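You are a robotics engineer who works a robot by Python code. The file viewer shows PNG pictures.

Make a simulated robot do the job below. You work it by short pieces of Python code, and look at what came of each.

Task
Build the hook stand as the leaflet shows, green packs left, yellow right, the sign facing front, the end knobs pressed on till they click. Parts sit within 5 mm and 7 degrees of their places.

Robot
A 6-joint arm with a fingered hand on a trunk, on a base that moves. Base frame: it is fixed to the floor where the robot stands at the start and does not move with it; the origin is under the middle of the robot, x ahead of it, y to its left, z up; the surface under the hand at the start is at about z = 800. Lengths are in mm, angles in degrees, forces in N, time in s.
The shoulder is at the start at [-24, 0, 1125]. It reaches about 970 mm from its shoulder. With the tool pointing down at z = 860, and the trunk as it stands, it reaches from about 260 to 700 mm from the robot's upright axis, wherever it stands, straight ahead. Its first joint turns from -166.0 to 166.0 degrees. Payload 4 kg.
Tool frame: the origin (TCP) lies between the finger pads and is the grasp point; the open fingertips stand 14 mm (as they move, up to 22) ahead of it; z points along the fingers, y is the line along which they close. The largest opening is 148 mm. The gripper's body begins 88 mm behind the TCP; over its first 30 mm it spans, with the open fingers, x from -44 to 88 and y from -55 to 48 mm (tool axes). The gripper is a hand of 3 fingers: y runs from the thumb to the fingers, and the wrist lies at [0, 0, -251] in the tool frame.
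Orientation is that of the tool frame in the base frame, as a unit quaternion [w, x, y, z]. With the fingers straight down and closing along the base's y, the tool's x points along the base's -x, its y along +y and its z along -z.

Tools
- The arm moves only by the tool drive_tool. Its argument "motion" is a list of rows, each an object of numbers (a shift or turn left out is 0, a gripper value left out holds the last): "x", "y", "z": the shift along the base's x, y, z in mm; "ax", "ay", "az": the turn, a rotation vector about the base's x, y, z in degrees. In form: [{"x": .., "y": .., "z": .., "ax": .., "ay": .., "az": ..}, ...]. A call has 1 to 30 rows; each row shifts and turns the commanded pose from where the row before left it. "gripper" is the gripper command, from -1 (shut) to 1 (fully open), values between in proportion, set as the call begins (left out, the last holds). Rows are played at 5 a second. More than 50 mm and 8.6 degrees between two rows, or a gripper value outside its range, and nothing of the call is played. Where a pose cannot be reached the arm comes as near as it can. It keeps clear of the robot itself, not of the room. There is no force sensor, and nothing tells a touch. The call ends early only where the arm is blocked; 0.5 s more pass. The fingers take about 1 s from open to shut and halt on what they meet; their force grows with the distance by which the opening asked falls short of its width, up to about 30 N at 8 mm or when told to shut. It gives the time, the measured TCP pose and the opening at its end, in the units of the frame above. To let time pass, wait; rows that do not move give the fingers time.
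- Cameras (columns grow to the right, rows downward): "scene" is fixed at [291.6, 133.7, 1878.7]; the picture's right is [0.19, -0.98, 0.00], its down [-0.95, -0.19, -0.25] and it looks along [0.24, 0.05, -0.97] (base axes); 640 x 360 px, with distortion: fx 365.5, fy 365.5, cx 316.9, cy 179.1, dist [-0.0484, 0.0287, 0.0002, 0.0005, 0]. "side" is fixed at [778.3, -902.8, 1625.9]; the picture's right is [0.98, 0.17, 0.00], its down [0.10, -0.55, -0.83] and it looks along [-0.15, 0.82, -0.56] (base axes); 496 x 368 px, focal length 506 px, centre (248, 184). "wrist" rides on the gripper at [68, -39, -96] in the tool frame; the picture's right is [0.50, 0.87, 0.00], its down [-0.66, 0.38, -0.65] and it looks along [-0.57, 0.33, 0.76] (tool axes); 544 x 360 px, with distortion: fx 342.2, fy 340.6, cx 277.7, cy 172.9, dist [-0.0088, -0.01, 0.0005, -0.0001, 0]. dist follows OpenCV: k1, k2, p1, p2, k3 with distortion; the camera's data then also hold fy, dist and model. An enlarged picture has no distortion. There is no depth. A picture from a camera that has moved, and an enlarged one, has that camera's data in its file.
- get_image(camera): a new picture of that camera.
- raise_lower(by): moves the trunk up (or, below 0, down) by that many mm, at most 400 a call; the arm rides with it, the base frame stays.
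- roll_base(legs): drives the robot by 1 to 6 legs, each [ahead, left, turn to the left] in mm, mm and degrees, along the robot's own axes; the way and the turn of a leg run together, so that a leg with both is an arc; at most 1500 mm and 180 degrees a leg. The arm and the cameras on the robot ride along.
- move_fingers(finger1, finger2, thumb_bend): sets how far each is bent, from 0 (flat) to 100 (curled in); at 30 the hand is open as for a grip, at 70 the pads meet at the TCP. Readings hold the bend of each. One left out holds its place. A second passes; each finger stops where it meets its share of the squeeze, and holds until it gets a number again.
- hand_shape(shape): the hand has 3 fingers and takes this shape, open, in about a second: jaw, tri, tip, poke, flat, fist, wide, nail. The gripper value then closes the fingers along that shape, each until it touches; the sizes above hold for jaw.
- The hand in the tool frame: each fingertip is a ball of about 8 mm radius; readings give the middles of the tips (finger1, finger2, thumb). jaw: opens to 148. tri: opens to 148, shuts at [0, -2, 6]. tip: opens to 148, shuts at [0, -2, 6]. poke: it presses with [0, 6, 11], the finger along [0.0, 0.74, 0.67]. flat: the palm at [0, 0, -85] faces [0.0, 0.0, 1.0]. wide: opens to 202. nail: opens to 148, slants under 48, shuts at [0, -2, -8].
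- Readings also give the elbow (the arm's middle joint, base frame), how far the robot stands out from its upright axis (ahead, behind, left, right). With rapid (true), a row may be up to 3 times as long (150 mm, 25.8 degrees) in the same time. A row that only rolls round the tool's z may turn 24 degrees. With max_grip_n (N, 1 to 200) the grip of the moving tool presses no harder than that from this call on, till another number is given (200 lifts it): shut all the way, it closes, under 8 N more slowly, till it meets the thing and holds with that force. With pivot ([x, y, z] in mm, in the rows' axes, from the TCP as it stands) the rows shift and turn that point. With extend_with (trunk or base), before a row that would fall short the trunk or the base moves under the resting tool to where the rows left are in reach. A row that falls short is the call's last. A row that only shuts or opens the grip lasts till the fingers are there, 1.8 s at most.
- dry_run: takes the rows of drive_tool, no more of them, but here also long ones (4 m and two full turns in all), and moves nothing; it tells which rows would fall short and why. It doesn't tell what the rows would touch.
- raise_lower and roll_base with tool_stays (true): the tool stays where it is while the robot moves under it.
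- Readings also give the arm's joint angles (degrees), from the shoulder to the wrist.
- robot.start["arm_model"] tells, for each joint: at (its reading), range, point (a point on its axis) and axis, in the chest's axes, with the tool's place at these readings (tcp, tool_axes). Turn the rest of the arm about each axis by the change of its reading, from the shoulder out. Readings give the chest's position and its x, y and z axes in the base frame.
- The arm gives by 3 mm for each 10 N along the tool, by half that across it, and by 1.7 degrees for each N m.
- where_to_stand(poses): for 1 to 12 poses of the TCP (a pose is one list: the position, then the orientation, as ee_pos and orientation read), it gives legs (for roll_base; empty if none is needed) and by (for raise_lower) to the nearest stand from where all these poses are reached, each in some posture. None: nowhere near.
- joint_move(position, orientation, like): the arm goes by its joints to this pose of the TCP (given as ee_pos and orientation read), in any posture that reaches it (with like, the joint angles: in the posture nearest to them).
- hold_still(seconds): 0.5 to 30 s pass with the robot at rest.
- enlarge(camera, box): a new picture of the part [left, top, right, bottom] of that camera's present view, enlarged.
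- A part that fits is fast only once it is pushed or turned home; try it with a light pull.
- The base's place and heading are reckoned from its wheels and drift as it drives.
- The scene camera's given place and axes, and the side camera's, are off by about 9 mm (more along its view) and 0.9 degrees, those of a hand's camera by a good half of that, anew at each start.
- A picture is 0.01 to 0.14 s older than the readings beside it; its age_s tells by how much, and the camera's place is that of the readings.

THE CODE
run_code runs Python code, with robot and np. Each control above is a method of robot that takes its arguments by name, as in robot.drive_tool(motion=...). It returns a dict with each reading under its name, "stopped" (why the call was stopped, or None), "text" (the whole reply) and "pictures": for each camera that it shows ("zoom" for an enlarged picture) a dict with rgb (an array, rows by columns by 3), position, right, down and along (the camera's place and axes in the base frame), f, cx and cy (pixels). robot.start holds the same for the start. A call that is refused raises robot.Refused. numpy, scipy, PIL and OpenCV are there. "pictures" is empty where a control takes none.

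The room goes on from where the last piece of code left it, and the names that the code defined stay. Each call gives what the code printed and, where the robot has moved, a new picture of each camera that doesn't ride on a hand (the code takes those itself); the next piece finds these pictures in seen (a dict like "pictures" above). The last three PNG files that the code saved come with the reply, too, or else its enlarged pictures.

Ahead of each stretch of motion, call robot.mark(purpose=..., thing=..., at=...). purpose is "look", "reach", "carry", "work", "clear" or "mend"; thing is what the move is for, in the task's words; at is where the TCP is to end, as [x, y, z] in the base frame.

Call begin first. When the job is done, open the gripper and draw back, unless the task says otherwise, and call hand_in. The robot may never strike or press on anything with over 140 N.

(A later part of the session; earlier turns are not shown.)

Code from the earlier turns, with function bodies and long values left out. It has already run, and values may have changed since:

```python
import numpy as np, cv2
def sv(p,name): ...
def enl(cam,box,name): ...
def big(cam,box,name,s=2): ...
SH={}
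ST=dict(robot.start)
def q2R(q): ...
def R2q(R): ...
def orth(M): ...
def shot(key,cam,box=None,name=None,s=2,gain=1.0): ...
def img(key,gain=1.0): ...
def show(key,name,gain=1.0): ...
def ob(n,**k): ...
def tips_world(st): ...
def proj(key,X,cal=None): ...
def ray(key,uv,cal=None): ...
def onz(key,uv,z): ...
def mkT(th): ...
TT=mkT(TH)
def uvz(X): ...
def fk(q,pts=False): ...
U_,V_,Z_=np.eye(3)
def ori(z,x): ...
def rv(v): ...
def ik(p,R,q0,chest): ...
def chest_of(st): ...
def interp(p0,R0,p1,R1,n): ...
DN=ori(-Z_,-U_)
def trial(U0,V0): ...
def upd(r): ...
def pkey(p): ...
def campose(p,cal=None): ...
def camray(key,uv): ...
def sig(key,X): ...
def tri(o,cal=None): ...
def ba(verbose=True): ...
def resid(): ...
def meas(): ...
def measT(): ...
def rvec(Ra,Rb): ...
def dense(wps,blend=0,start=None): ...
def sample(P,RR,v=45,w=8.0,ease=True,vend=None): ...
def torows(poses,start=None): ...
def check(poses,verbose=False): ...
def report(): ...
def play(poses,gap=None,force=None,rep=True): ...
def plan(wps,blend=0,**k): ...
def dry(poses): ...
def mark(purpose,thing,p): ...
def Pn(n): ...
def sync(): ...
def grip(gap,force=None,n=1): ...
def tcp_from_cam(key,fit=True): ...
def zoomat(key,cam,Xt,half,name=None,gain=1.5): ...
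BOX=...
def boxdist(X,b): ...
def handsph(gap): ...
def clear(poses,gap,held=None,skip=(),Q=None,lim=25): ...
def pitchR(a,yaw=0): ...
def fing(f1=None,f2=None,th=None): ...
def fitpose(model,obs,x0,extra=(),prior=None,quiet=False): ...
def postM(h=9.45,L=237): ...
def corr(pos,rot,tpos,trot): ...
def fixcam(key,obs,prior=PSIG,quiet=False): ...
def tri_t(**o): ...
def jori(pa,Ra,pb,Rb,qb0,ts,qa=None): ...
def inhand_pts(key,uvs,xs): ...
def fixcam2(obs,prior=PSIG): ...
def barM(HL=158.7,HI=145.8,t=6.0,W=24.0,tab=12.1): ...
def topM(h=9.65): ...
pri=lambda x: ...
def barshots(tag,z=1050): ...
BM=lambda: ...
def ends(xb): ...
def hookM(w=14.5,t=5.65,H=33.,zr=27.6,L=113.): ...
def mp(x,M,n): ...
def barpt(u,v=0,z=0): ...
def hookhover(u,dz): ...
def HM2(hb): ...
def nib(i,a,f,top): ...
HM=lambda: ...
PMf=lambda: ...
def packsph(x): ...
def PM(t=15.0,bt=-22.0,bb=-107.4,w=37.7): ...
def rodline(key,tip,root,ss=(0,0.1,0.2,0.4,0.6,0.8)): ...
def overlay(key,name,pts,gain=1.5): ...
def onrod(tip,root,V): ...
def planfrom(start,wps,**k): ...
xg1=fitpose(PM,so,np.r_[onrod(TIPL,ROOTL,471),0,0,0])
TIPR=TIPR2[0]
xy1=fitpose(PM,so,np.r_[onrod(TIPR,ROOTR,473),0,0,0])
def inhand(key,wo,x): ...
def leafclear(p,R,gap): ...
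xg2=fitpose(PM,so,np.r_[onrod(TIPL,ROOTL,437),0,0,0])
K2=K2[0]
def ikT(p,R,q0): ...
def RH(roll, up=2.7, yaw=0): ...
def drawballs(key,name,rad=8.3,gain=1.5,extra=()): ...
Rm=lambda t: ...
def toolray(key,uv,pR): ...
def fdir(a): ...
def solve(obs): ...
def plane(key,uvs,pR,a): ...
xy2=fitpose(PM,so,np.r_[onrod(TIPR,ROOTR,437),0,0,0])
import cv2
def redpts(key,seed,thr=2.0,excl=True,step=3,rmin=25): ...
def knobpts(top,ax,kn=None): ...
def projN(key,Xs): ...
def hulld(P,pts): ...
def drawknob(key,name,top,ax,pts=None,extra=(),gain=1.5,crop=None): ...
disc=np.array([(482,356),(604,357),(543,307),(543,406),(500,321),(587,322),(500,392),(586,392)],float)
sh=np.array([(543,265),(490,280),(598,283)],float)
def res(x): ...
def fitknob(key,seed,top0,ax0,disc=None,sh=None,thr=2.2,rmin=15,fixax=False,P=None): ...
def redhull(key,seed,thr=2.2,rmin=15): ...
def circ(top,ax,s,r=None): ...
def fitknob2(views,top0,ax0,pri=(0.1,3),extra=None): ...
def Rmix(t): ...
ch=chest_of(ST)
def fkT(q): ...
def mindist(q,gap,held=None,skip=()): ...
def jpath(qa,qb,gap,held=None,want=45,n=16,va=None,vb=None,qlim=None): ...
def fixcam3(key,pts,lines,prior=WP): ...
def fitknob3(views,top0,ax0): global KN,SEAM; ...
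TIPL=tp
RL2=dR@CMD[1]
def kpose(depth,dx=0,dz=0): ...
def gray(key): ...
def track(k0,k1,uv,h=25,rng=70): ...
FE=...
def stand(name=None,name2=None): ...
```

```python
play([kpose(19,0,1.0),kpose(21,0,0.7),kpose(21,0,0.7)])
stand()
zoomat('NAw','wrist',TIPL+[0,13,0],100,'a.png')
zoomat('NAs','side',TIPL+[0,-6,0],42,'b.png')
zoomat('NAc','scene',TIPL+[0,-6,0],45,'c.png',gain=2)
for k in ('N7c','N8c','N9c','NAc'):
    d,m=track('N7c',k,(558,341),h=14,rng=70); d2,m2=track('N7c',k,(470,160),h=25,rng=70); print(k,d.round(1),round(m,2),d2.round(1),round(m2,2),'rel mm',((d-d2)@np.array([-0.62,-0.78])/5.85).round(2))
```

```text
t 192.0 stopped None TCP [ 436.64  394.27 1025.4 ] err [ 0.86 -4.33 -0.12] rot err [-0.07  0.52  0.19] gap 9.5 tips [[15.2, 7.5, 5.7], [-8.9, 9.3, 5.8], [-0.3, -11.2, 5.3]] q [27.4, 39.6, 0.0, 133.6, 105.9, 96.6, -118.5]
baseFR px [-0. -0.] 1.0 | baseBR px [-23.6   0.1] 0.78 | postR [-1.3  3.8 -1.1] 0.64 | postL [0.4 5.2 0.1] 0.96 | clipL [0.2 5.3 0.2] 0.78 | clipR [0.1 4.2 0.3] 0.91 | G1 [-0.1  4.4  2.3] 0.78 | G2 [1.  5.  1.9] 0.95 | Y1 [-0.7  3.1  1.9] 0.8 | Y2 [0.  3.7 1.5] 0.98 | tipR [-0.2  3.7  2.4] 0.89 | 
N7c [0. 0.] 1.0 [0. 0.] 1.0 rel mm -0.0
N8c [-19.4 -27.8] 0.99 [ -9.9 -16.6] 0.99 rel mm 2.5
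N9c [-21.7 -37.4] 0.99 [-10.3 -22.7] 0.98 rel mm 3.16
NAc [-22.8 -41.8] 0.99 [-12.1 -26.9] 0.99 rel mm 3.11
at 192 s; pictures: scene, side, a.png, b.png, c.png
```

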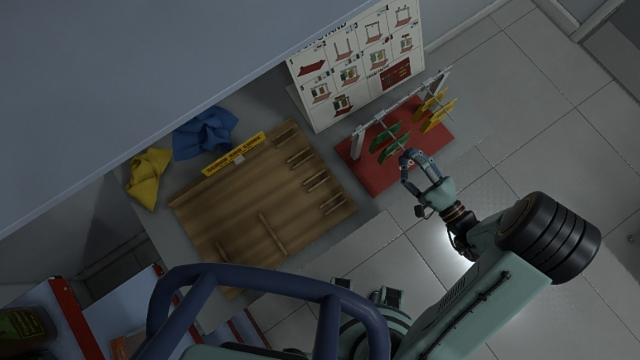

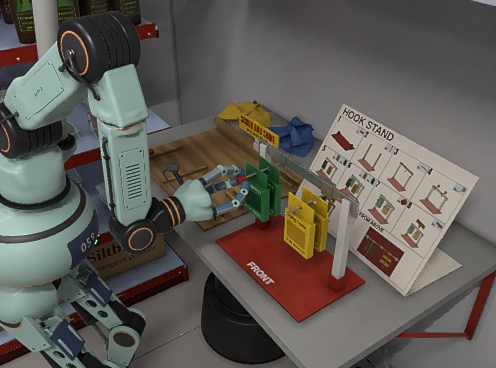

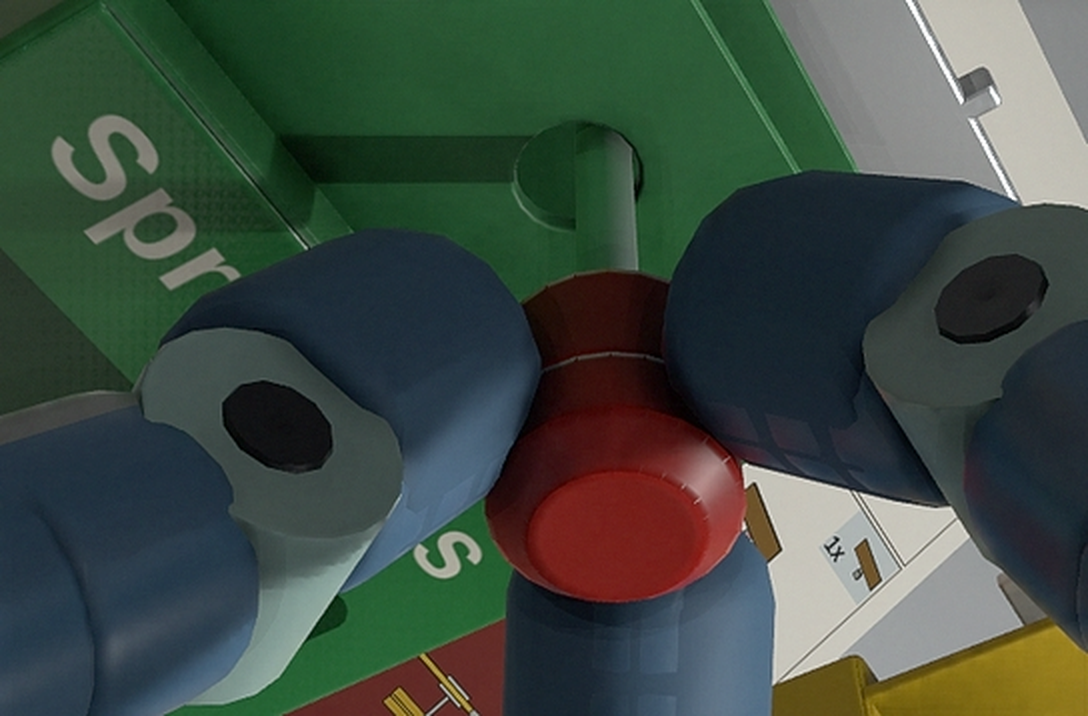

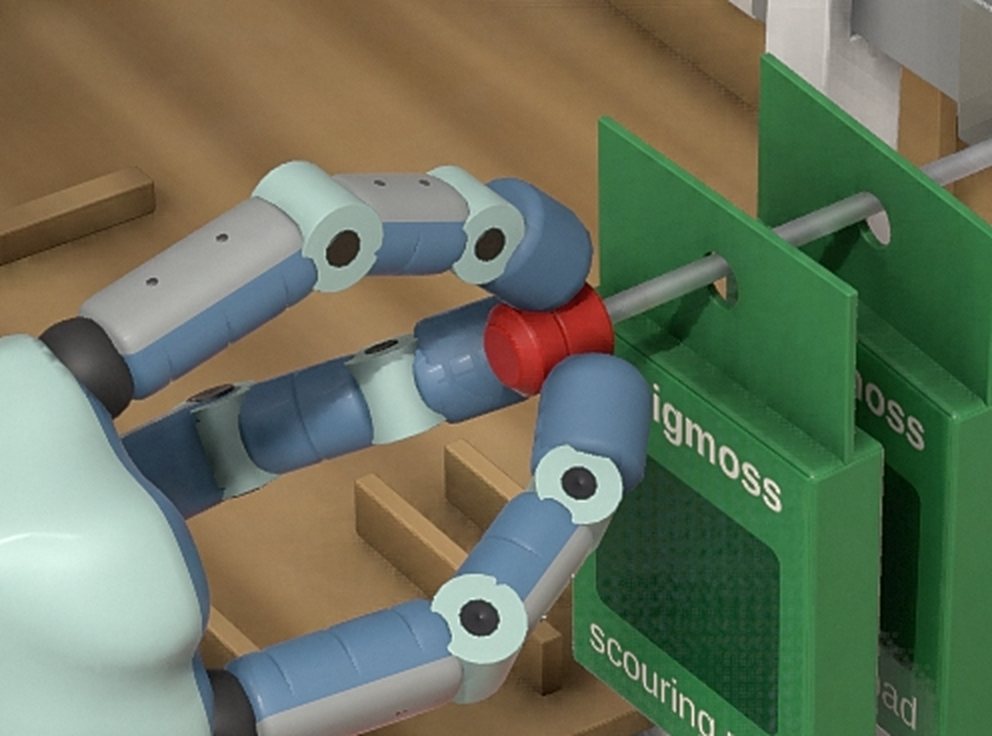

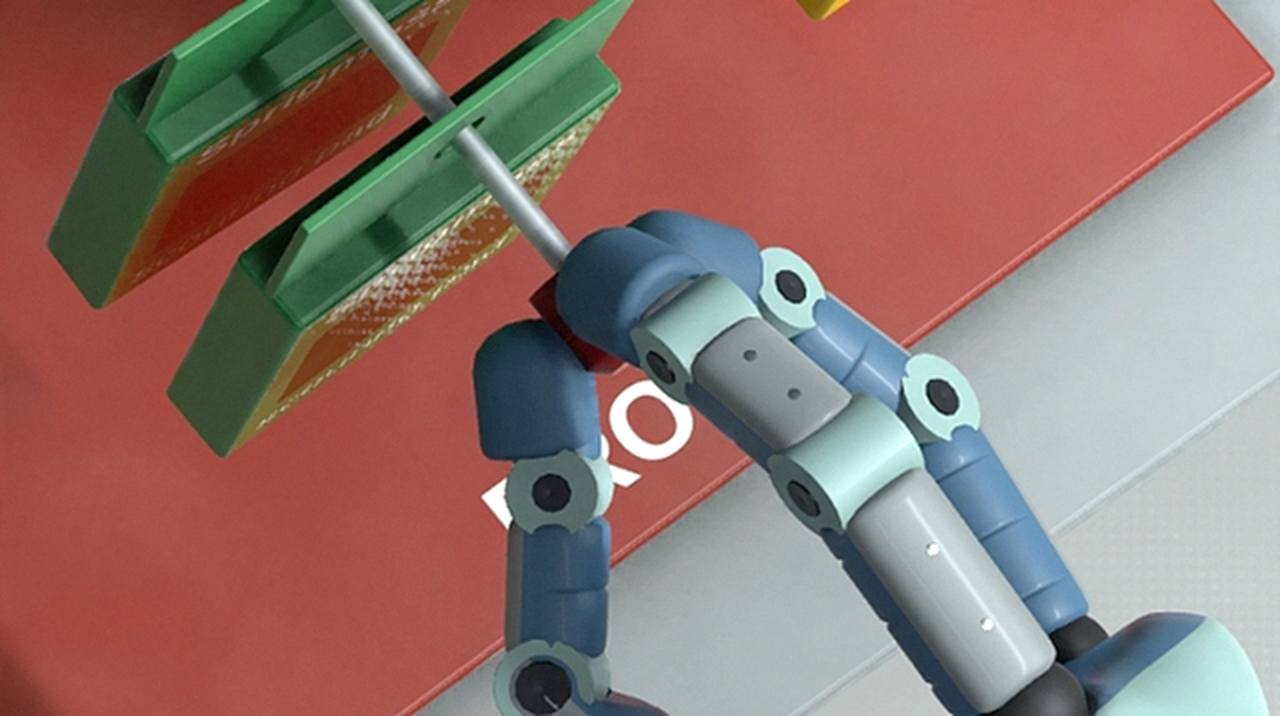

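```python
mark('work','first end knob',kpose(7.8)[0])
play([kpose(17,0,1.0),kpose(13,0,0.8),kpose(10,0,0),kpose(7.8,0,0),kpose(7.8,0,0)])
stand()
zoomat('NBw','wrist',TIPL+[0,9,0],100,'a.png')
zoomat('NBs','side',TIPL+[0,-6,0],42,'b.png')
zoomat('NBc','scene',TIPL+[0,-6,0],45,'c.png',gain=2)
for k in ('NAc','NBc'):
    d,m=track('N7c',k,(558,341),h=14,rng=70); d2,m2=track('N7c',k,(470,160),h=25,rng=70); print(k,d.round(1),round(m,2),d2.round(1),round(m2,2),'rel mm',((d-d2)@np.array([-0.62,-0.78])/5.85).round(2))
```

```text
t 193.1 stopped None TCP [ 436.23  386.   1023.7 ] err [ 0.35  0.59 -0.44] rot err [-0.13  0.38  0.17] gap 9.8 tips [[15.3, 7.0, 6.9], [-10.1, 10.2, 5.6], [0.7, -12.4, 5.3]] q [28.8, 40.0, 0.0, 133.9, 104.4, 97.0, -119.3]
baseFR px [-0. -0.] 1.0 | baseBR px [1.7 1.4] 0.92 | postR [-0.  -0.8  0. ] 0.97 | postL [ 0.1 -1.  -0. ] 0.96 | clipL [ 0.1 -0.9  0. ] 0.9 | clipR [ 0.  -0.8 -0. ] 0.94 | G1 [ 0.4 -0.9  0.1] 0.89 | G2 [ 0.2 -1.   0.6] 0.97 | Y1 [ 0.1 -0.6 -0.1] 0.96 | Y2 [ 0.2 -0.6 -0.4] 0.99 | tipR [ 0.1 -0.8 -0.3] 0.98 | 
NAc [-22.8 -41.8] 0.99 [-12.1 -26.9] 0.99 rel mm 3.11
NBc [ -5.7 -10.4] 0.99 [6.2 3.3] 0.99 rel mm 3.08
at 193 s; pictures: scene, side, a.png, b.png, c.png
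```

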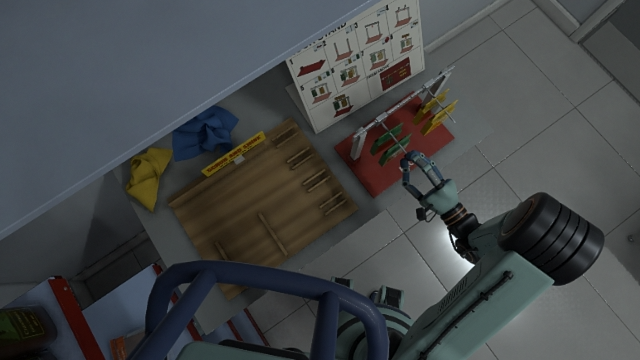

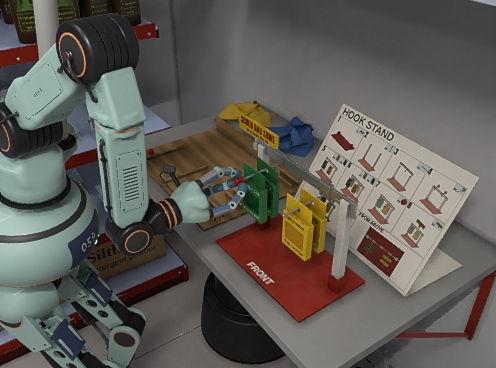

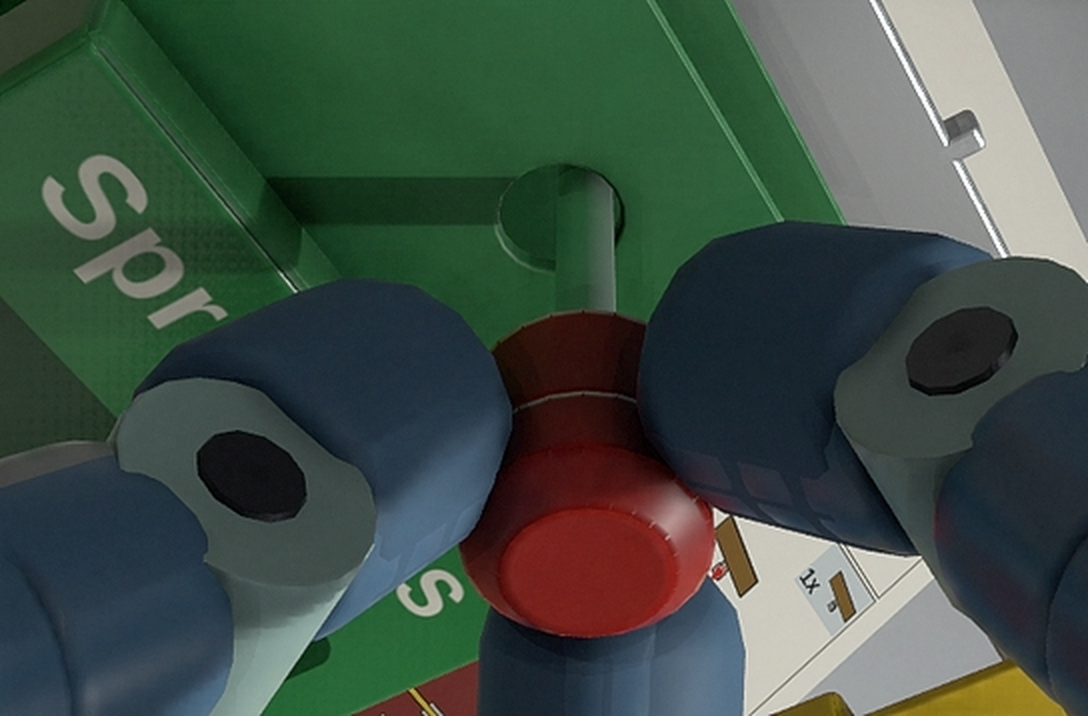

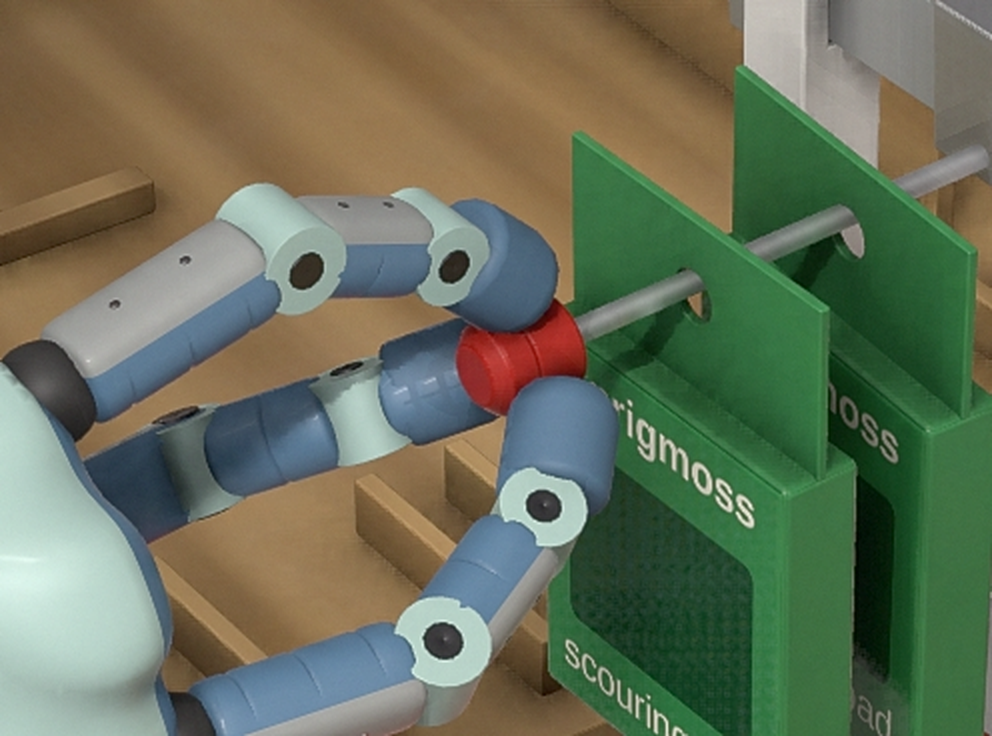

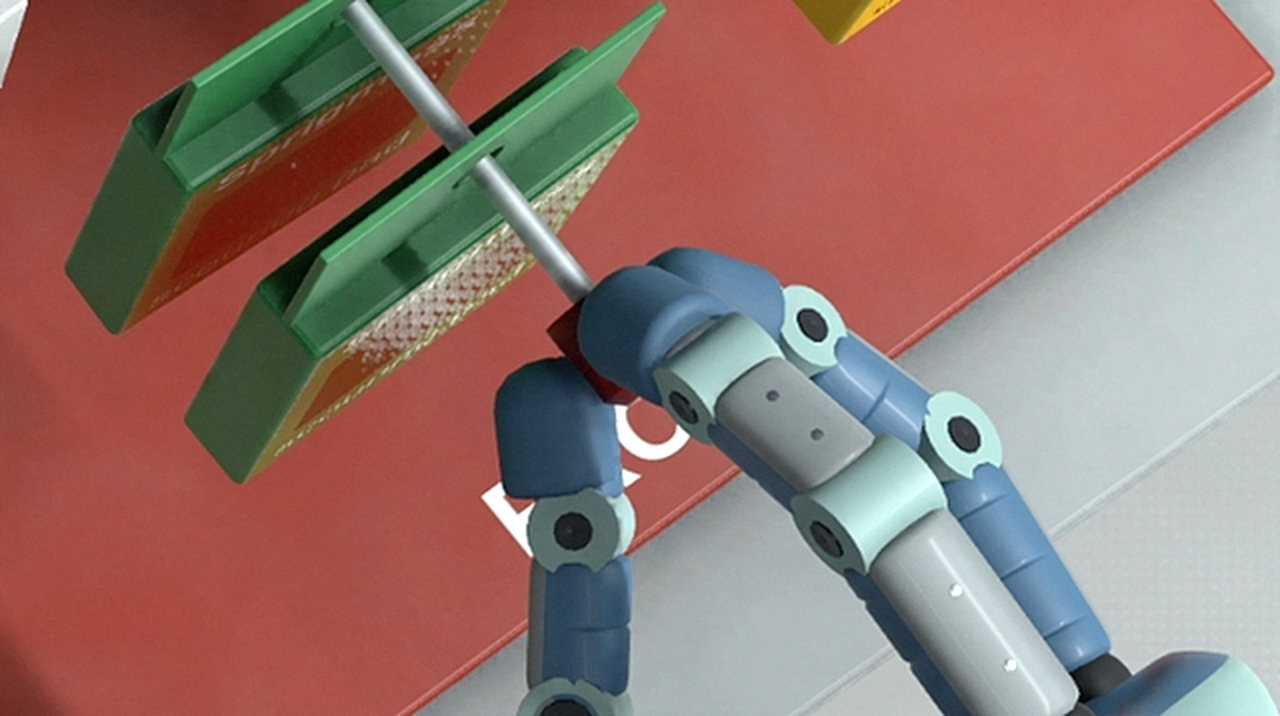

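```python
play([kpose(6.0,0,-0.2)])
stand()
zoomat('NCc','scene',TIPL+[0,-6,0],45,None,gain=2)
for k in ('NBc','NCc'):
    d,m=track('N7c',k,(558,341),h=14,rng=70); d2,m2=track('N7c',k,(470,160),h=25,rng=70); print(k,d.round(1),round(m,2),d2.round(1),round(m2,2),'rel mm',((d-d2)@np.array([-0.62,-0.78])/5.85).round(2))
# plan the way to the other knob
K1=np.array([-123.8,439.4,827.0])
BOX['stick']=((-105.5,393,808),(-97,545,817.5)); BOX['knobL']=((425.5,386,1015),(444,406,1033))
RK1=rv((0,0,149.4))@DN
k1h=K1+[-3.5+1,0.5,25]
pa=kpose(-22)[0]; pb=k1h+[0,0,35]
qa=ik(TT@pa,TT@RL2,np.array(ST['joint angles']),ch)[0]; qb=ik(TT@pb,TT@RK1,np.array([-78,40,0,115,-18,24,-102.]),ch)[0]; print(qa,qb)
way=jpath(qa,qb,28,None,va=np.array([-0.7,-0.7,0]),vb=np.array([-0.5,0,-0.85]),qlim=lambda Q:np.maximum(27-Q[:,1],0)*np.clip((-Q[:,0]-45)/15,0,1)*2)
st=kpose(9.5)
ps=planfrom(st,way+[(k1h,RK1)],blend=16,v=47,w=8.3,vend=[0.55,0.25,0.08])
Q=check(ps,verbose=True); clear(ps,28,Q=Q,lim=45); dry(ps)
```

```text
t 193.7 stopped None TCP [ 434.78  384.62 1024.6 ] err [-1.11  1.    0.75] rot err [-0.13  0.38  0.17] gap 9.8 tips [[15.3, 7.0, 6.9], [-10.1, 10.2, 5.6], [0.7, -12.4, 5.3]] q [29.1, 40.0, 0.0, 134.0, 104.2, 97.0, -119.3]
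baseFR px [-0. -0.] 1.0 | baseBR px [5.2 5.2] 0.86 | postR [-0.1 -2.4  0.1] 0.96 | postL [ 0.1 -2.6  0. ] 0.95 | clipL [ 0.1 -2.5  0.1] 0.92 | clipR [-0.1 -2.4  0.1] 0.93 | G1 [ 0.2 -2.8  0.6] 0.87 | G2 [ 0.6 -2.6  0.3] 0.96 | Y1 [ 0.6 -1.9 -0.6] 0.92 | Y2 [ 0.1 -2.  -0.7] 0.98 | tipR [ 0.1 -2.  -1.1] 0.94 | 
NBc [ -5.7 -10.4] 0.99 [6.2 3.3] 0.99 rel mm 3.08
NCc [ 0.  -3.2] 1.0 [12.  10.3] 0.99 rel mm 3.07
[  33.91   40.59    0.    134.93   99.3    97.9  -121.14] [ -79.06   32.58    0.    115.1   -14.31   31.67 -104.7 ]
min clear 47.0
[ 435.  366. 1023.] [  32.   40.  135.  101.   98. -121.] 0.0 [ 404.  134. 1354.  437.  116. 1008.]
[ 404.  350. 1016.] [  35.   40.  136.   92.   95. -126.] 0.0 [ 404.  122. 1358.  433.  101. 1012.]
[ 369.  342. 1010.] [  35.   39.  137.   85.   93. -130.] 0.0 [ 400.  121. 1362.  428.   99. 1016.]
[ 336.  336. 1005.] [  34.   38.  138.   79.   90. -134.] 0.0 [ 396.  123. 1367.  423.  101. 1021.]
[ 305.  332. 1001.] [  33.   37.  139.   74.   87. -138.] 0.0 [ 390.  130. 1372.  418.  110. 1026.]
[275. 330. 996.] [  30.   36.  140.   70.   85. -141.] 0.0 [ 382.  140. 1377.  413.  124. 1031.]
[247. 331. 992.] [  26.   34.  140.   67.   82. -144.] 0.0 [ 372.  155. 1383.  408.  144. 1037.]
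[221. 334. 987.] [  22.   33.  140.   65.   80. -145.] 0.0 [ 360.  171. 1388.  401.  169. 1043.]
[197. 339. 982.] [  17.   32.  140.   63.   77. -146.] 0.0 [ 346.  188. 1393.  393.  197. 1049.]
[173. 344. 976.] [  11.   30.  139.   61.   74. -147.] 0.0 [ 329.  205. 1398.  381.  228. 1055.]
[150. 350. 971.] [   5.   29.  138.   60.   72. -147.] 0.0 [ 311.  221. 1403.  366.  261. 1062.]
[128. 357. 966.] [  -2.   28.  137.   59.   69. -146.] 0.0 [ 290.  235. 1408.  347.  294. 1070.]
[106. 364. 961.] [  -8.   27.  136.   57.   66. -145.] 0.0 [ 269.  247. 1413.  324.  326. 1079.]
[ 84. 371. 956.] [ -15.   26.  134.   55.   63. -144.] 0.0 [ 248.  256. 1417.  297.  358. 1088.]
[ 63. 379. 951.] [ -22.   25.  132.   53.   60. -142.] 0.0 [ 226.  264. 1421.  266.  387. 1098.]
[ 43. 386. 947.] [ -28.   25.  130.   50.   57. -139.] 0.0 [ 205.  269. 1424.  232.  413. 1109.]
[ 22. 394. 943.] [ -35.   25.  128.   46.   54. -137.] 0.0 [ 184.  273. 1427.  195.  435. 1119.]
[  3. 402. 939.] [ -41.   25.  126.   42.   51. -134.] 0.0 [ 164.  276. 1429.  157.  453. 1130.]
[-16. 410. 934.] [ -47.   25.  124.   37.   48. -131.] 0.0 [ 145.  278. 1430.  117.  466. 1139.]
[-34. 418. 930.] [ -52.   25.  122.   32.   45. -127.] 0.0 [ 126.  279. 1430.   78.  475. 1147.]
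[-51. 425. 925.] [ -57.   26.  120.   26.   42. -123.] 0.0 [ 108.  280. 1430.   40.  479. 1153.]
[-66. 430. 920.] [ -62.   27.  118.   19.   40. -120.] 0.0 [  90.  281. 1428.    4.  479. 1155.]
[-81. 435. 913.] [ -66.   28.  117.   12.   38. -116.] 0.0 [  73.  282. 1426.  -31.  475. 1155.]
[-94. 437. 905.] [ -70.   29.  116.    4.   36. -113.] 0.0 [  56.  283. 1422.  -62.  467. 1152.]
[-107.  439.  897.] [ -74.   31.  116.   -4.   34. -109.] 0.0 [  39.  283. 1418.  -91.  457. 1147.]
[-122.  440.  889.] [ -78.   32.  115.  -12.   32. -106.] 0.0 [  22.  282. 1414. -119.  444. 1140.]
[-126.  440.  867.] [ -79.   35.  115.  -15.   29. -104.] 0.0 [  10.  292. 1402. -126.  440. 1118.]
[-126.  440.  856.] [ -79.   37.  115.  -16.   28. -103.] 0.0 [   6.  298. 1395. -126.  440. 1106.]
[-126.  440.  852.] [ -78.   37.  115.  -16.   27. -103.] 0.0 [   5.  300. 1393. -126.  440. 1103.]
rows 29 ik err 0.0 end q [ -78.   37.    0.  115.  -16.   27. -103.] max dq [7. 3. 0. 2. 9. 3. 5.] min|q6| 27.0
clearance (mm,row) {('hand', 'rodL'): (19, 0), ('hand', 'G2'): (45, 0), ('hand', 'knobL'): (7, 0), ('hand', 'tray'): (29, 28), ('hand', 'stick'): (21, 28), ('hand', 'table'): (34, 28)}
every row is in reach
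fingertips at the last pose, as now bent (base frame): [[209.0, 390.0, 845.0], [200.0, 414.0, 846.0], [225.0, 410.0, 846.0]]
at 194 s; pictures: scene, side, 550_zoom.png, 551_zoom.png, 552_zoom.png
```

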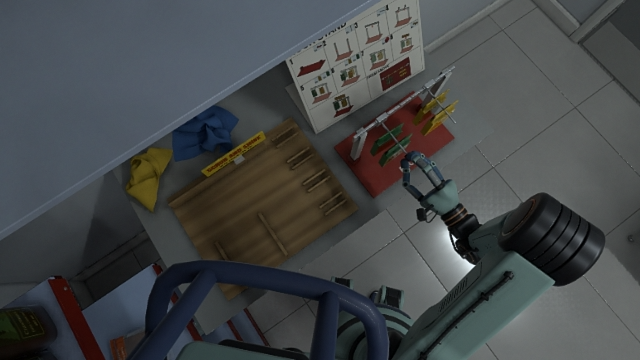

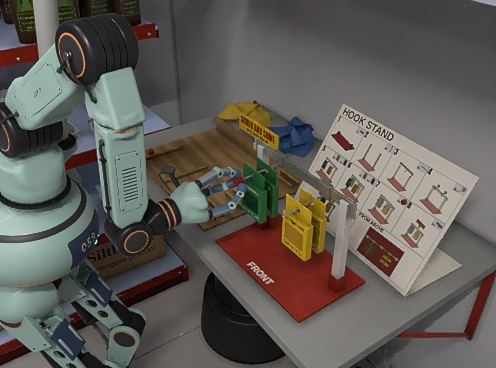

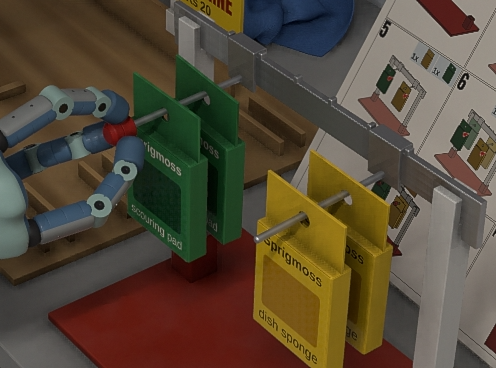

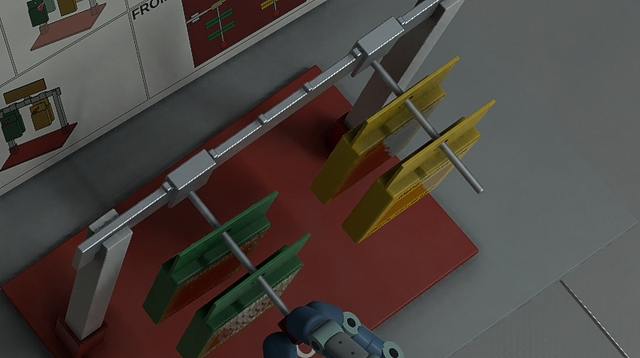

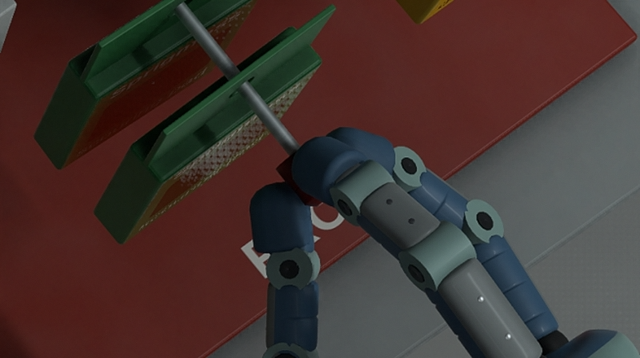

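```python
play([kpose(4.4,0,-1.0),kpose(3.0,0,-1.4)])
stand('a.png','b.png')
zoomat('NDc','scene',TIPL+[0,-6,0],45,None,gain=2)
for k in ('NCc','NDc'):
    d,m=track('N7c',k,(558,341),h=14,rng=70); d2,m2=track('N7c',k,(470,160),h=25,rng=70); print(k,d.round(1),round(m,2),d2.round(1),round(m2,2),'rel mm',((d-d2)@np.array([-0.62,-0.78])/5.85).round(2))
```

```text
t 194.2 stopped None TCP [ 436.18  384.16 1022.6 ] err [0.27 3.54 0.11] rot err [-0.09  0.37  0.03] gap 9.9 tips [[16.5, 7.2, 6.9], [-10.1, 10.2, 5.6], [0.7, -12.4, 5.3]] q [29.4, 40.2, 0.0, 133.9, 103.9, 97.1, -119.6]
baseFR px [-0.1 -0. ] 1.0 | baseBR px [6.9 7. ] 0.83 | postR [-0.1 -3.  -0. ] 0.97 | postL [-0.1 -3.3 -0.2] 0.95 | clipL [ 0.1 -3.4 -0. ] 0.91 | clipR [ 0.1 -3.2  0.1] 0.93 | G1 [ 0.2 -3.4 -0. ] 0.86 | G2 [ 0.4 -3.2 -0.1] 0.97 | Y1 [ 0.7 -2.5 -1. ] 0.9 | Y2 [ 0.1 -2.7 -1.2] 0.98 | tipR [ 0.1 -2.7 -1.6] 0.92 | 
NCc [ 0.  -3.2] 1.0 [12.  10.3] 0.99 rel mm 3.07
NDc [0.6 1.6] 0.99 [13. 15.] 0.99 rel mm 3.09
at 194 s; pictures: scene, side, a.png, b.png
```

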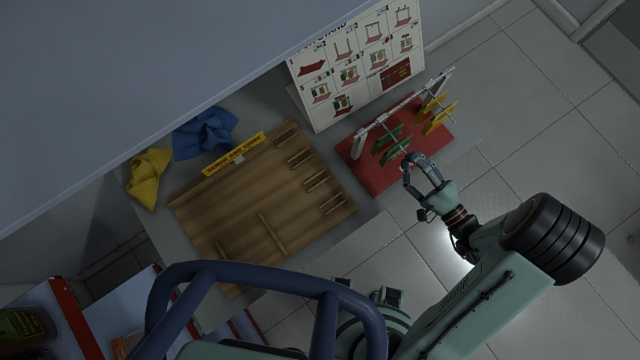

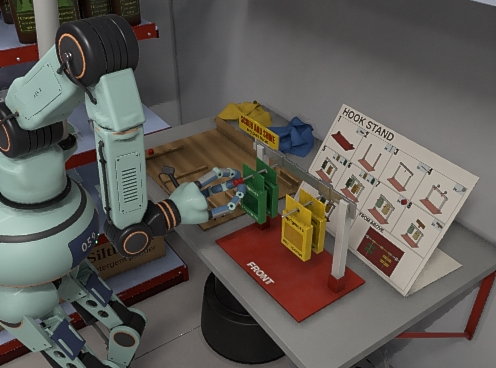

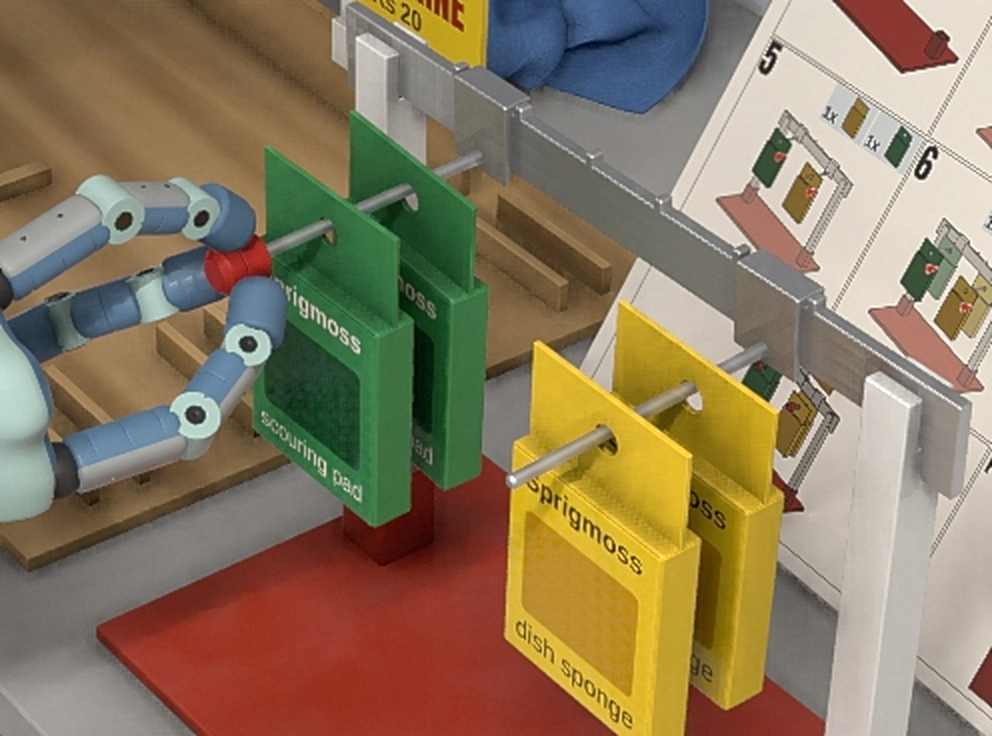

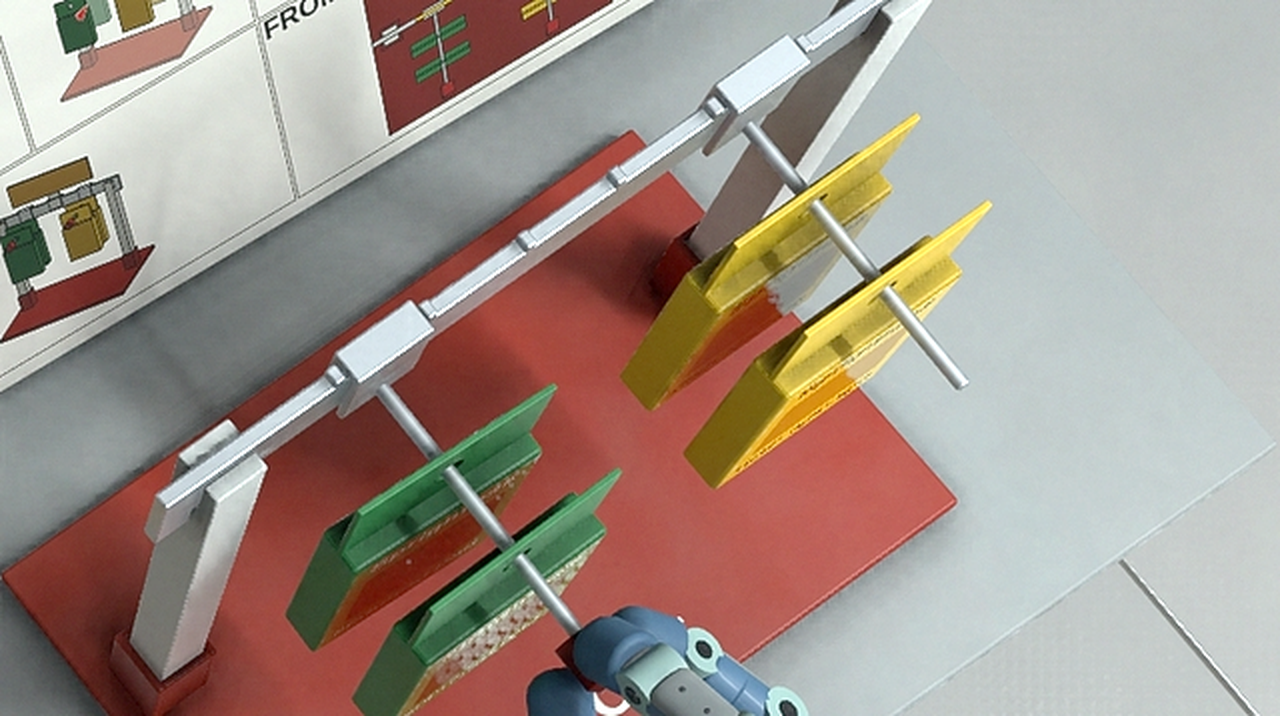

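```python
mark('clear','first end knob',kpose(-22)[0])
play([kpose(6.5,0,-0.5),kpose(9.7,0,0.2)])
fing(62.4,62.4,62.4)
k1h=K1+[-2+1,0.5,25]
ps=[kpose(2)]+planfrom(kpose(2),way+[(k1h,RK1)],blend=16,v=47,w=8.3,vend=[0.55,0.25,0.08])
print(len(ps),np.array([p for p,R in ps[:4]]).round(0))
mark('reach','second end knob',k1h); play(ps)
stand('b.png','c.png')
zoomat('M1w','wrist',K1,120,'a.png')
```

```text
t 194.9 stopped None TCP [ 435.48  387.36 1026.  ] err [-0.38  0.05  1.56] rot err [-0.18  0.32  0.23] gap 9.8 tips [[14.9, 6.8, 7.8], [-10.1, 10.2, 5.6], [0.7, -12.4, 5.3]] q [28.7, 39.7, 0.0, 134.0, 104.6, 96.9, -119.0]
t 196.0 stopped None TCP [ 435.55  387.15 1026.2 ] err [-0.32 -0.16  1.76] rot err [-0.18  0.32  0.23] gap 24.0 tips [[19.9, 11.2, 6.0], [-19.7, 11.7, 6.3], [0.1, -23.3, 5.4]] q [28.7, 39.6, 0.0, 134.0, 104.6, 96.9, -119.1]
bend [62.0, 62.0, 62.0]
30 [[ 436.  380. 1024.]
 [ 433.  360. 1022.]
 [ 398.  349. 1015.]
 [ 364.  341. 1009.]]
t 202.5 stopped None TCP [-123.92  442.91  851.8 ] err [ 0.88  3.01 -0.2 ] rot err [ 0.13 -0.1  -0.11] gap 24.5 tips [[20.0, 12.1, 5.3], [-19.7, 11.7, 6.3], [0.1, -23.3, 5.4]] q [-78.3, 37.0, 0.0, 114.8, -16.6, 27.6, -102.7]
baseFR px [-0. -0.] 1.0 | baseBR px [5.5 5.7] 0.85 | postR [-0.  -2.6 -0.1] 0.97 | postL [-0.1 -2.6  0. ] 0.97 | clipL [ 0.2 -2.8  0.1] 0.93 | clipR [ 0.1 -2.7  0.1] 0.94 | G1 [ 0.2 -2.5 -0.3] 0.9 | G2 [ 0.4 -2.3 -0.9] 0.98 | Y1 [ 0.6 -2.2 -0.8] 0.9 | Y2 [-0.  -2.3 -0.9] 0.98 | tipR [ 0.1 -2.3 -1.3] 0.94 |
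at 202 s; pictures: scene, side, b.png, c.png, a.png
```

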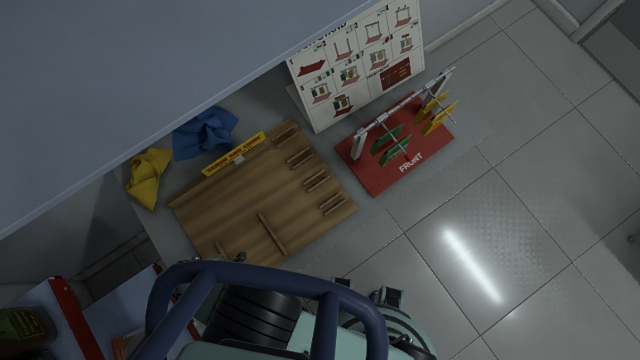

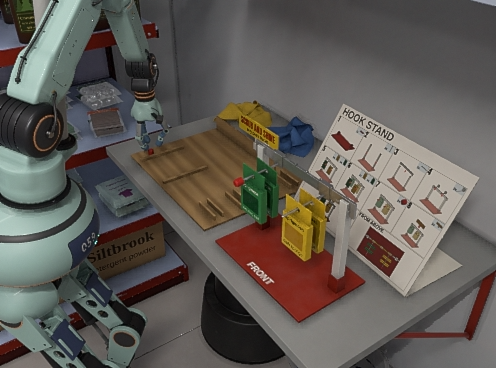

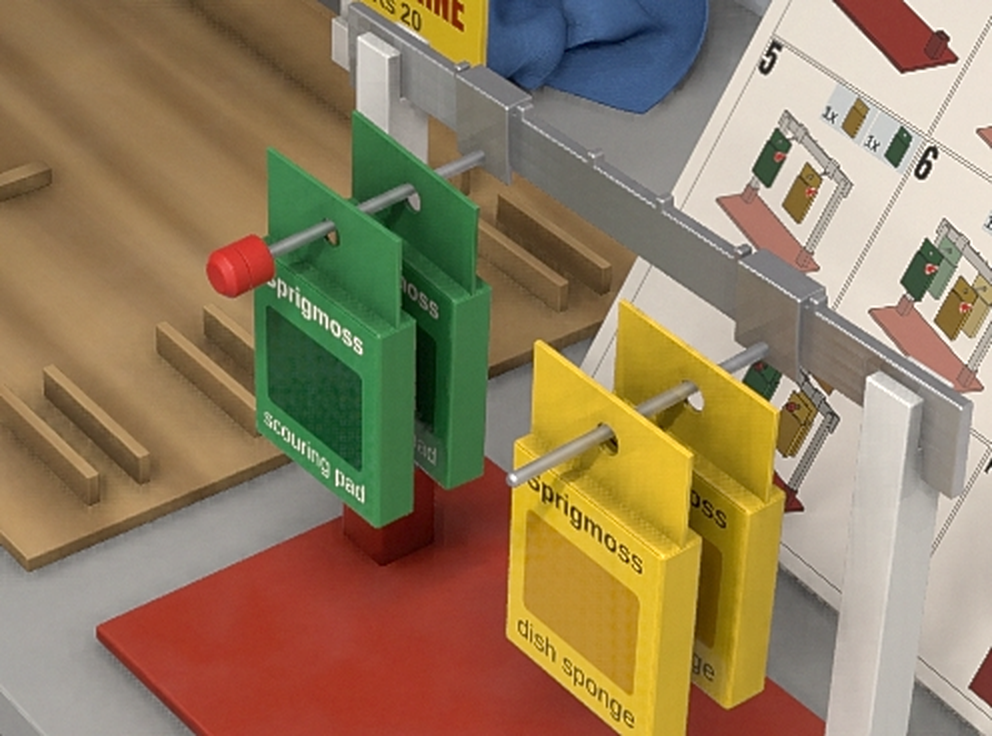

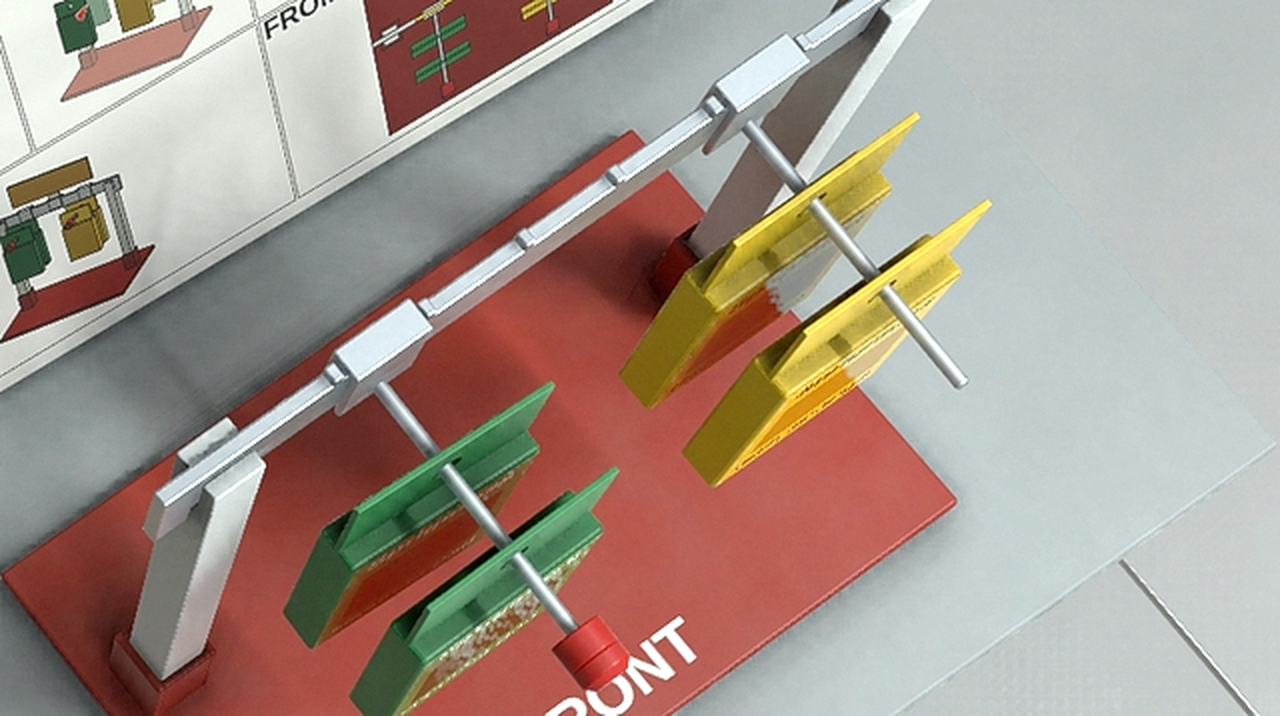

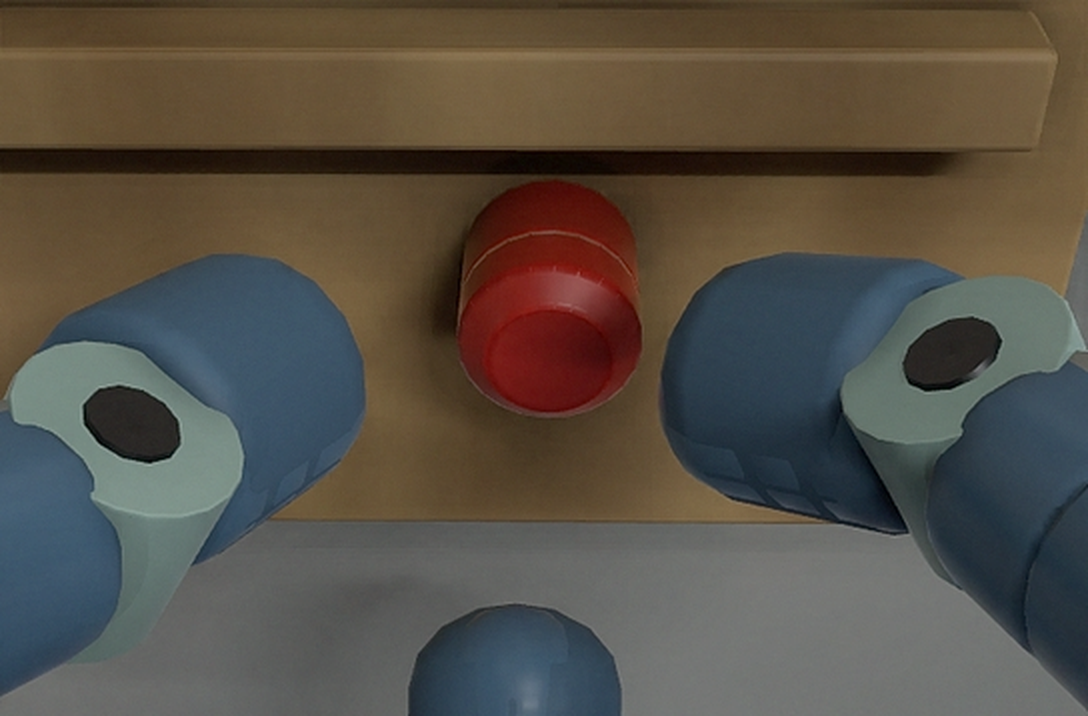

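```python
zoomat('M1s','side',K1+[0,0,15],42,'b.png')
p,R=tcp_from_cam('M1w',False)
P=redhull('M1w',(549,360))
top,ax=fitknob2([('M1w',P,[(487,361),(612,360),(549,310),(549,411),(505,325),(594,325)],[(549,266),(500,281),(602,282)],[(549,232),(495,247),(605,248)],1)],K1,-Z_,pri=(0.05,300))
print('in tool',R.T@(top-p),'rel table',top-p,'TCP read',p)
c,d=ray('M1w',(549,360)); c=uvz(c); d=TT.T@d
for z in (826,827,828): print(z,c+d*(z-c[2])/d[2])
print('stick far edge',[uvz(onz('M1w',uv,817.5)) for uv in ((549,149),(549,50),(1033,150),(1057,53))])
# same for first knob as a check
p2,R2=tcp_from_cam('N1w'); P2=redhull('N1w',(543,357))
t2,a2=fitknob2([('N1w',P2,disc,sh,[(545,231),(490,245),(600,249.)],1)],K2,-Z_,pri=(0.05,300))
```

```text
top [-123.41  438.64  827.67] axis [ 0.02  0.   -1.  ] res 0.31 sd [0.25 0.05 0.37 0.01 0.01]
in tool [ 2.54  2.45 24.05] rel table [  0.99  -3.35 -24.05] TCP read [-124.4   441.98  851.72]
826 [-124.49  438.69  826.  ]
827 [-123.77  438.68  827.  ]
828 [-123.06  438.67  828.  ]
stick far edge [array([-106.69,  438.62,  817.5 ]), array([-97.04, 438.55, 817.5 ]), array([-107.03,  394.06,  817.5 ]), array([-97.6 , 393.83, 817.5 ])]
top [235.69 570.46 828.88] axis [ 0.  0. -1.] res 0.29 sd [0.21 0.14 0.36 0.   0.  ]
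at 202 s; pictures: b.png
```

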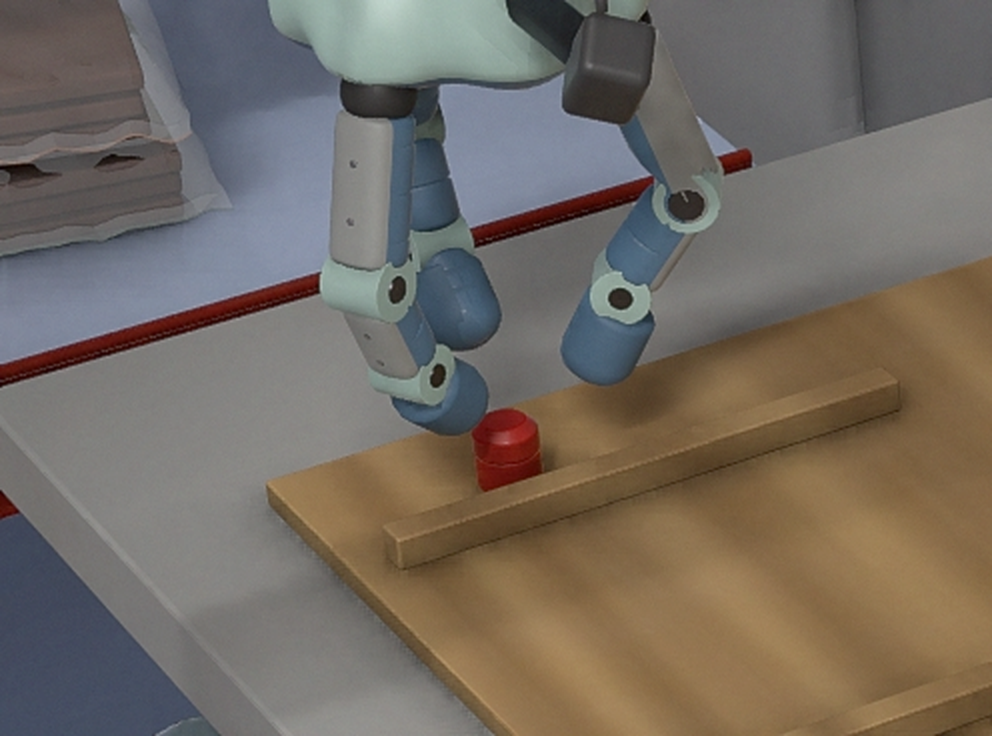

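```python
g=np.array([-126.3,438.5,826.3])
mark('reach','second end knob',g)
play([(g+[0,0,17],RK1),(g+[0,0,8],RK1),(g+[0,0,2],RK1),(g,RK1)])
zoomat('M2w','wrist',K1,120,'a.png'); zoomat('M2s','side',K1+[0,0,15],42,'b.png')
p,R=tcp_from_cam('M2w',False); u,v=proj('M2w',TT@np.array([-123.8,438.7,827])); P=redhull('M2w',(u,v))
top,ax=fitknob2([('M2w',P,None,None,None,1)],np.array([-123.8,438.7,827]),-Z_,pri=(0.3,300)); print('in tool',R.T@(top-p),'rel table',top-p)
```

```text
t 203.5 stopped None TCP [-127.22  440.87  827.2 ] err [-0.92  2.37  0.9 ] rot err [ 0.13 -0.1  -0.27] gap 24.5 tips [[20.0, 12.1, 5.3], [-19.7, 11.7, 6.3], [0.1, -23.3, 5.4]] q [-78.2, 40.4, 0.0, 114.4, -18.5, 24.7, -100.6]
top [-123.41  438.44  828.52] axis [-0. -0. -1.] res 0.25 sd [0.23 0.05 0.29 0.   0.  ]
in tool [ 4.37 -0.58 -2.62] rel table [ 4.04 -1.75  2.63]
at 204 s; pictures: scene, side, a.png, b.png
```

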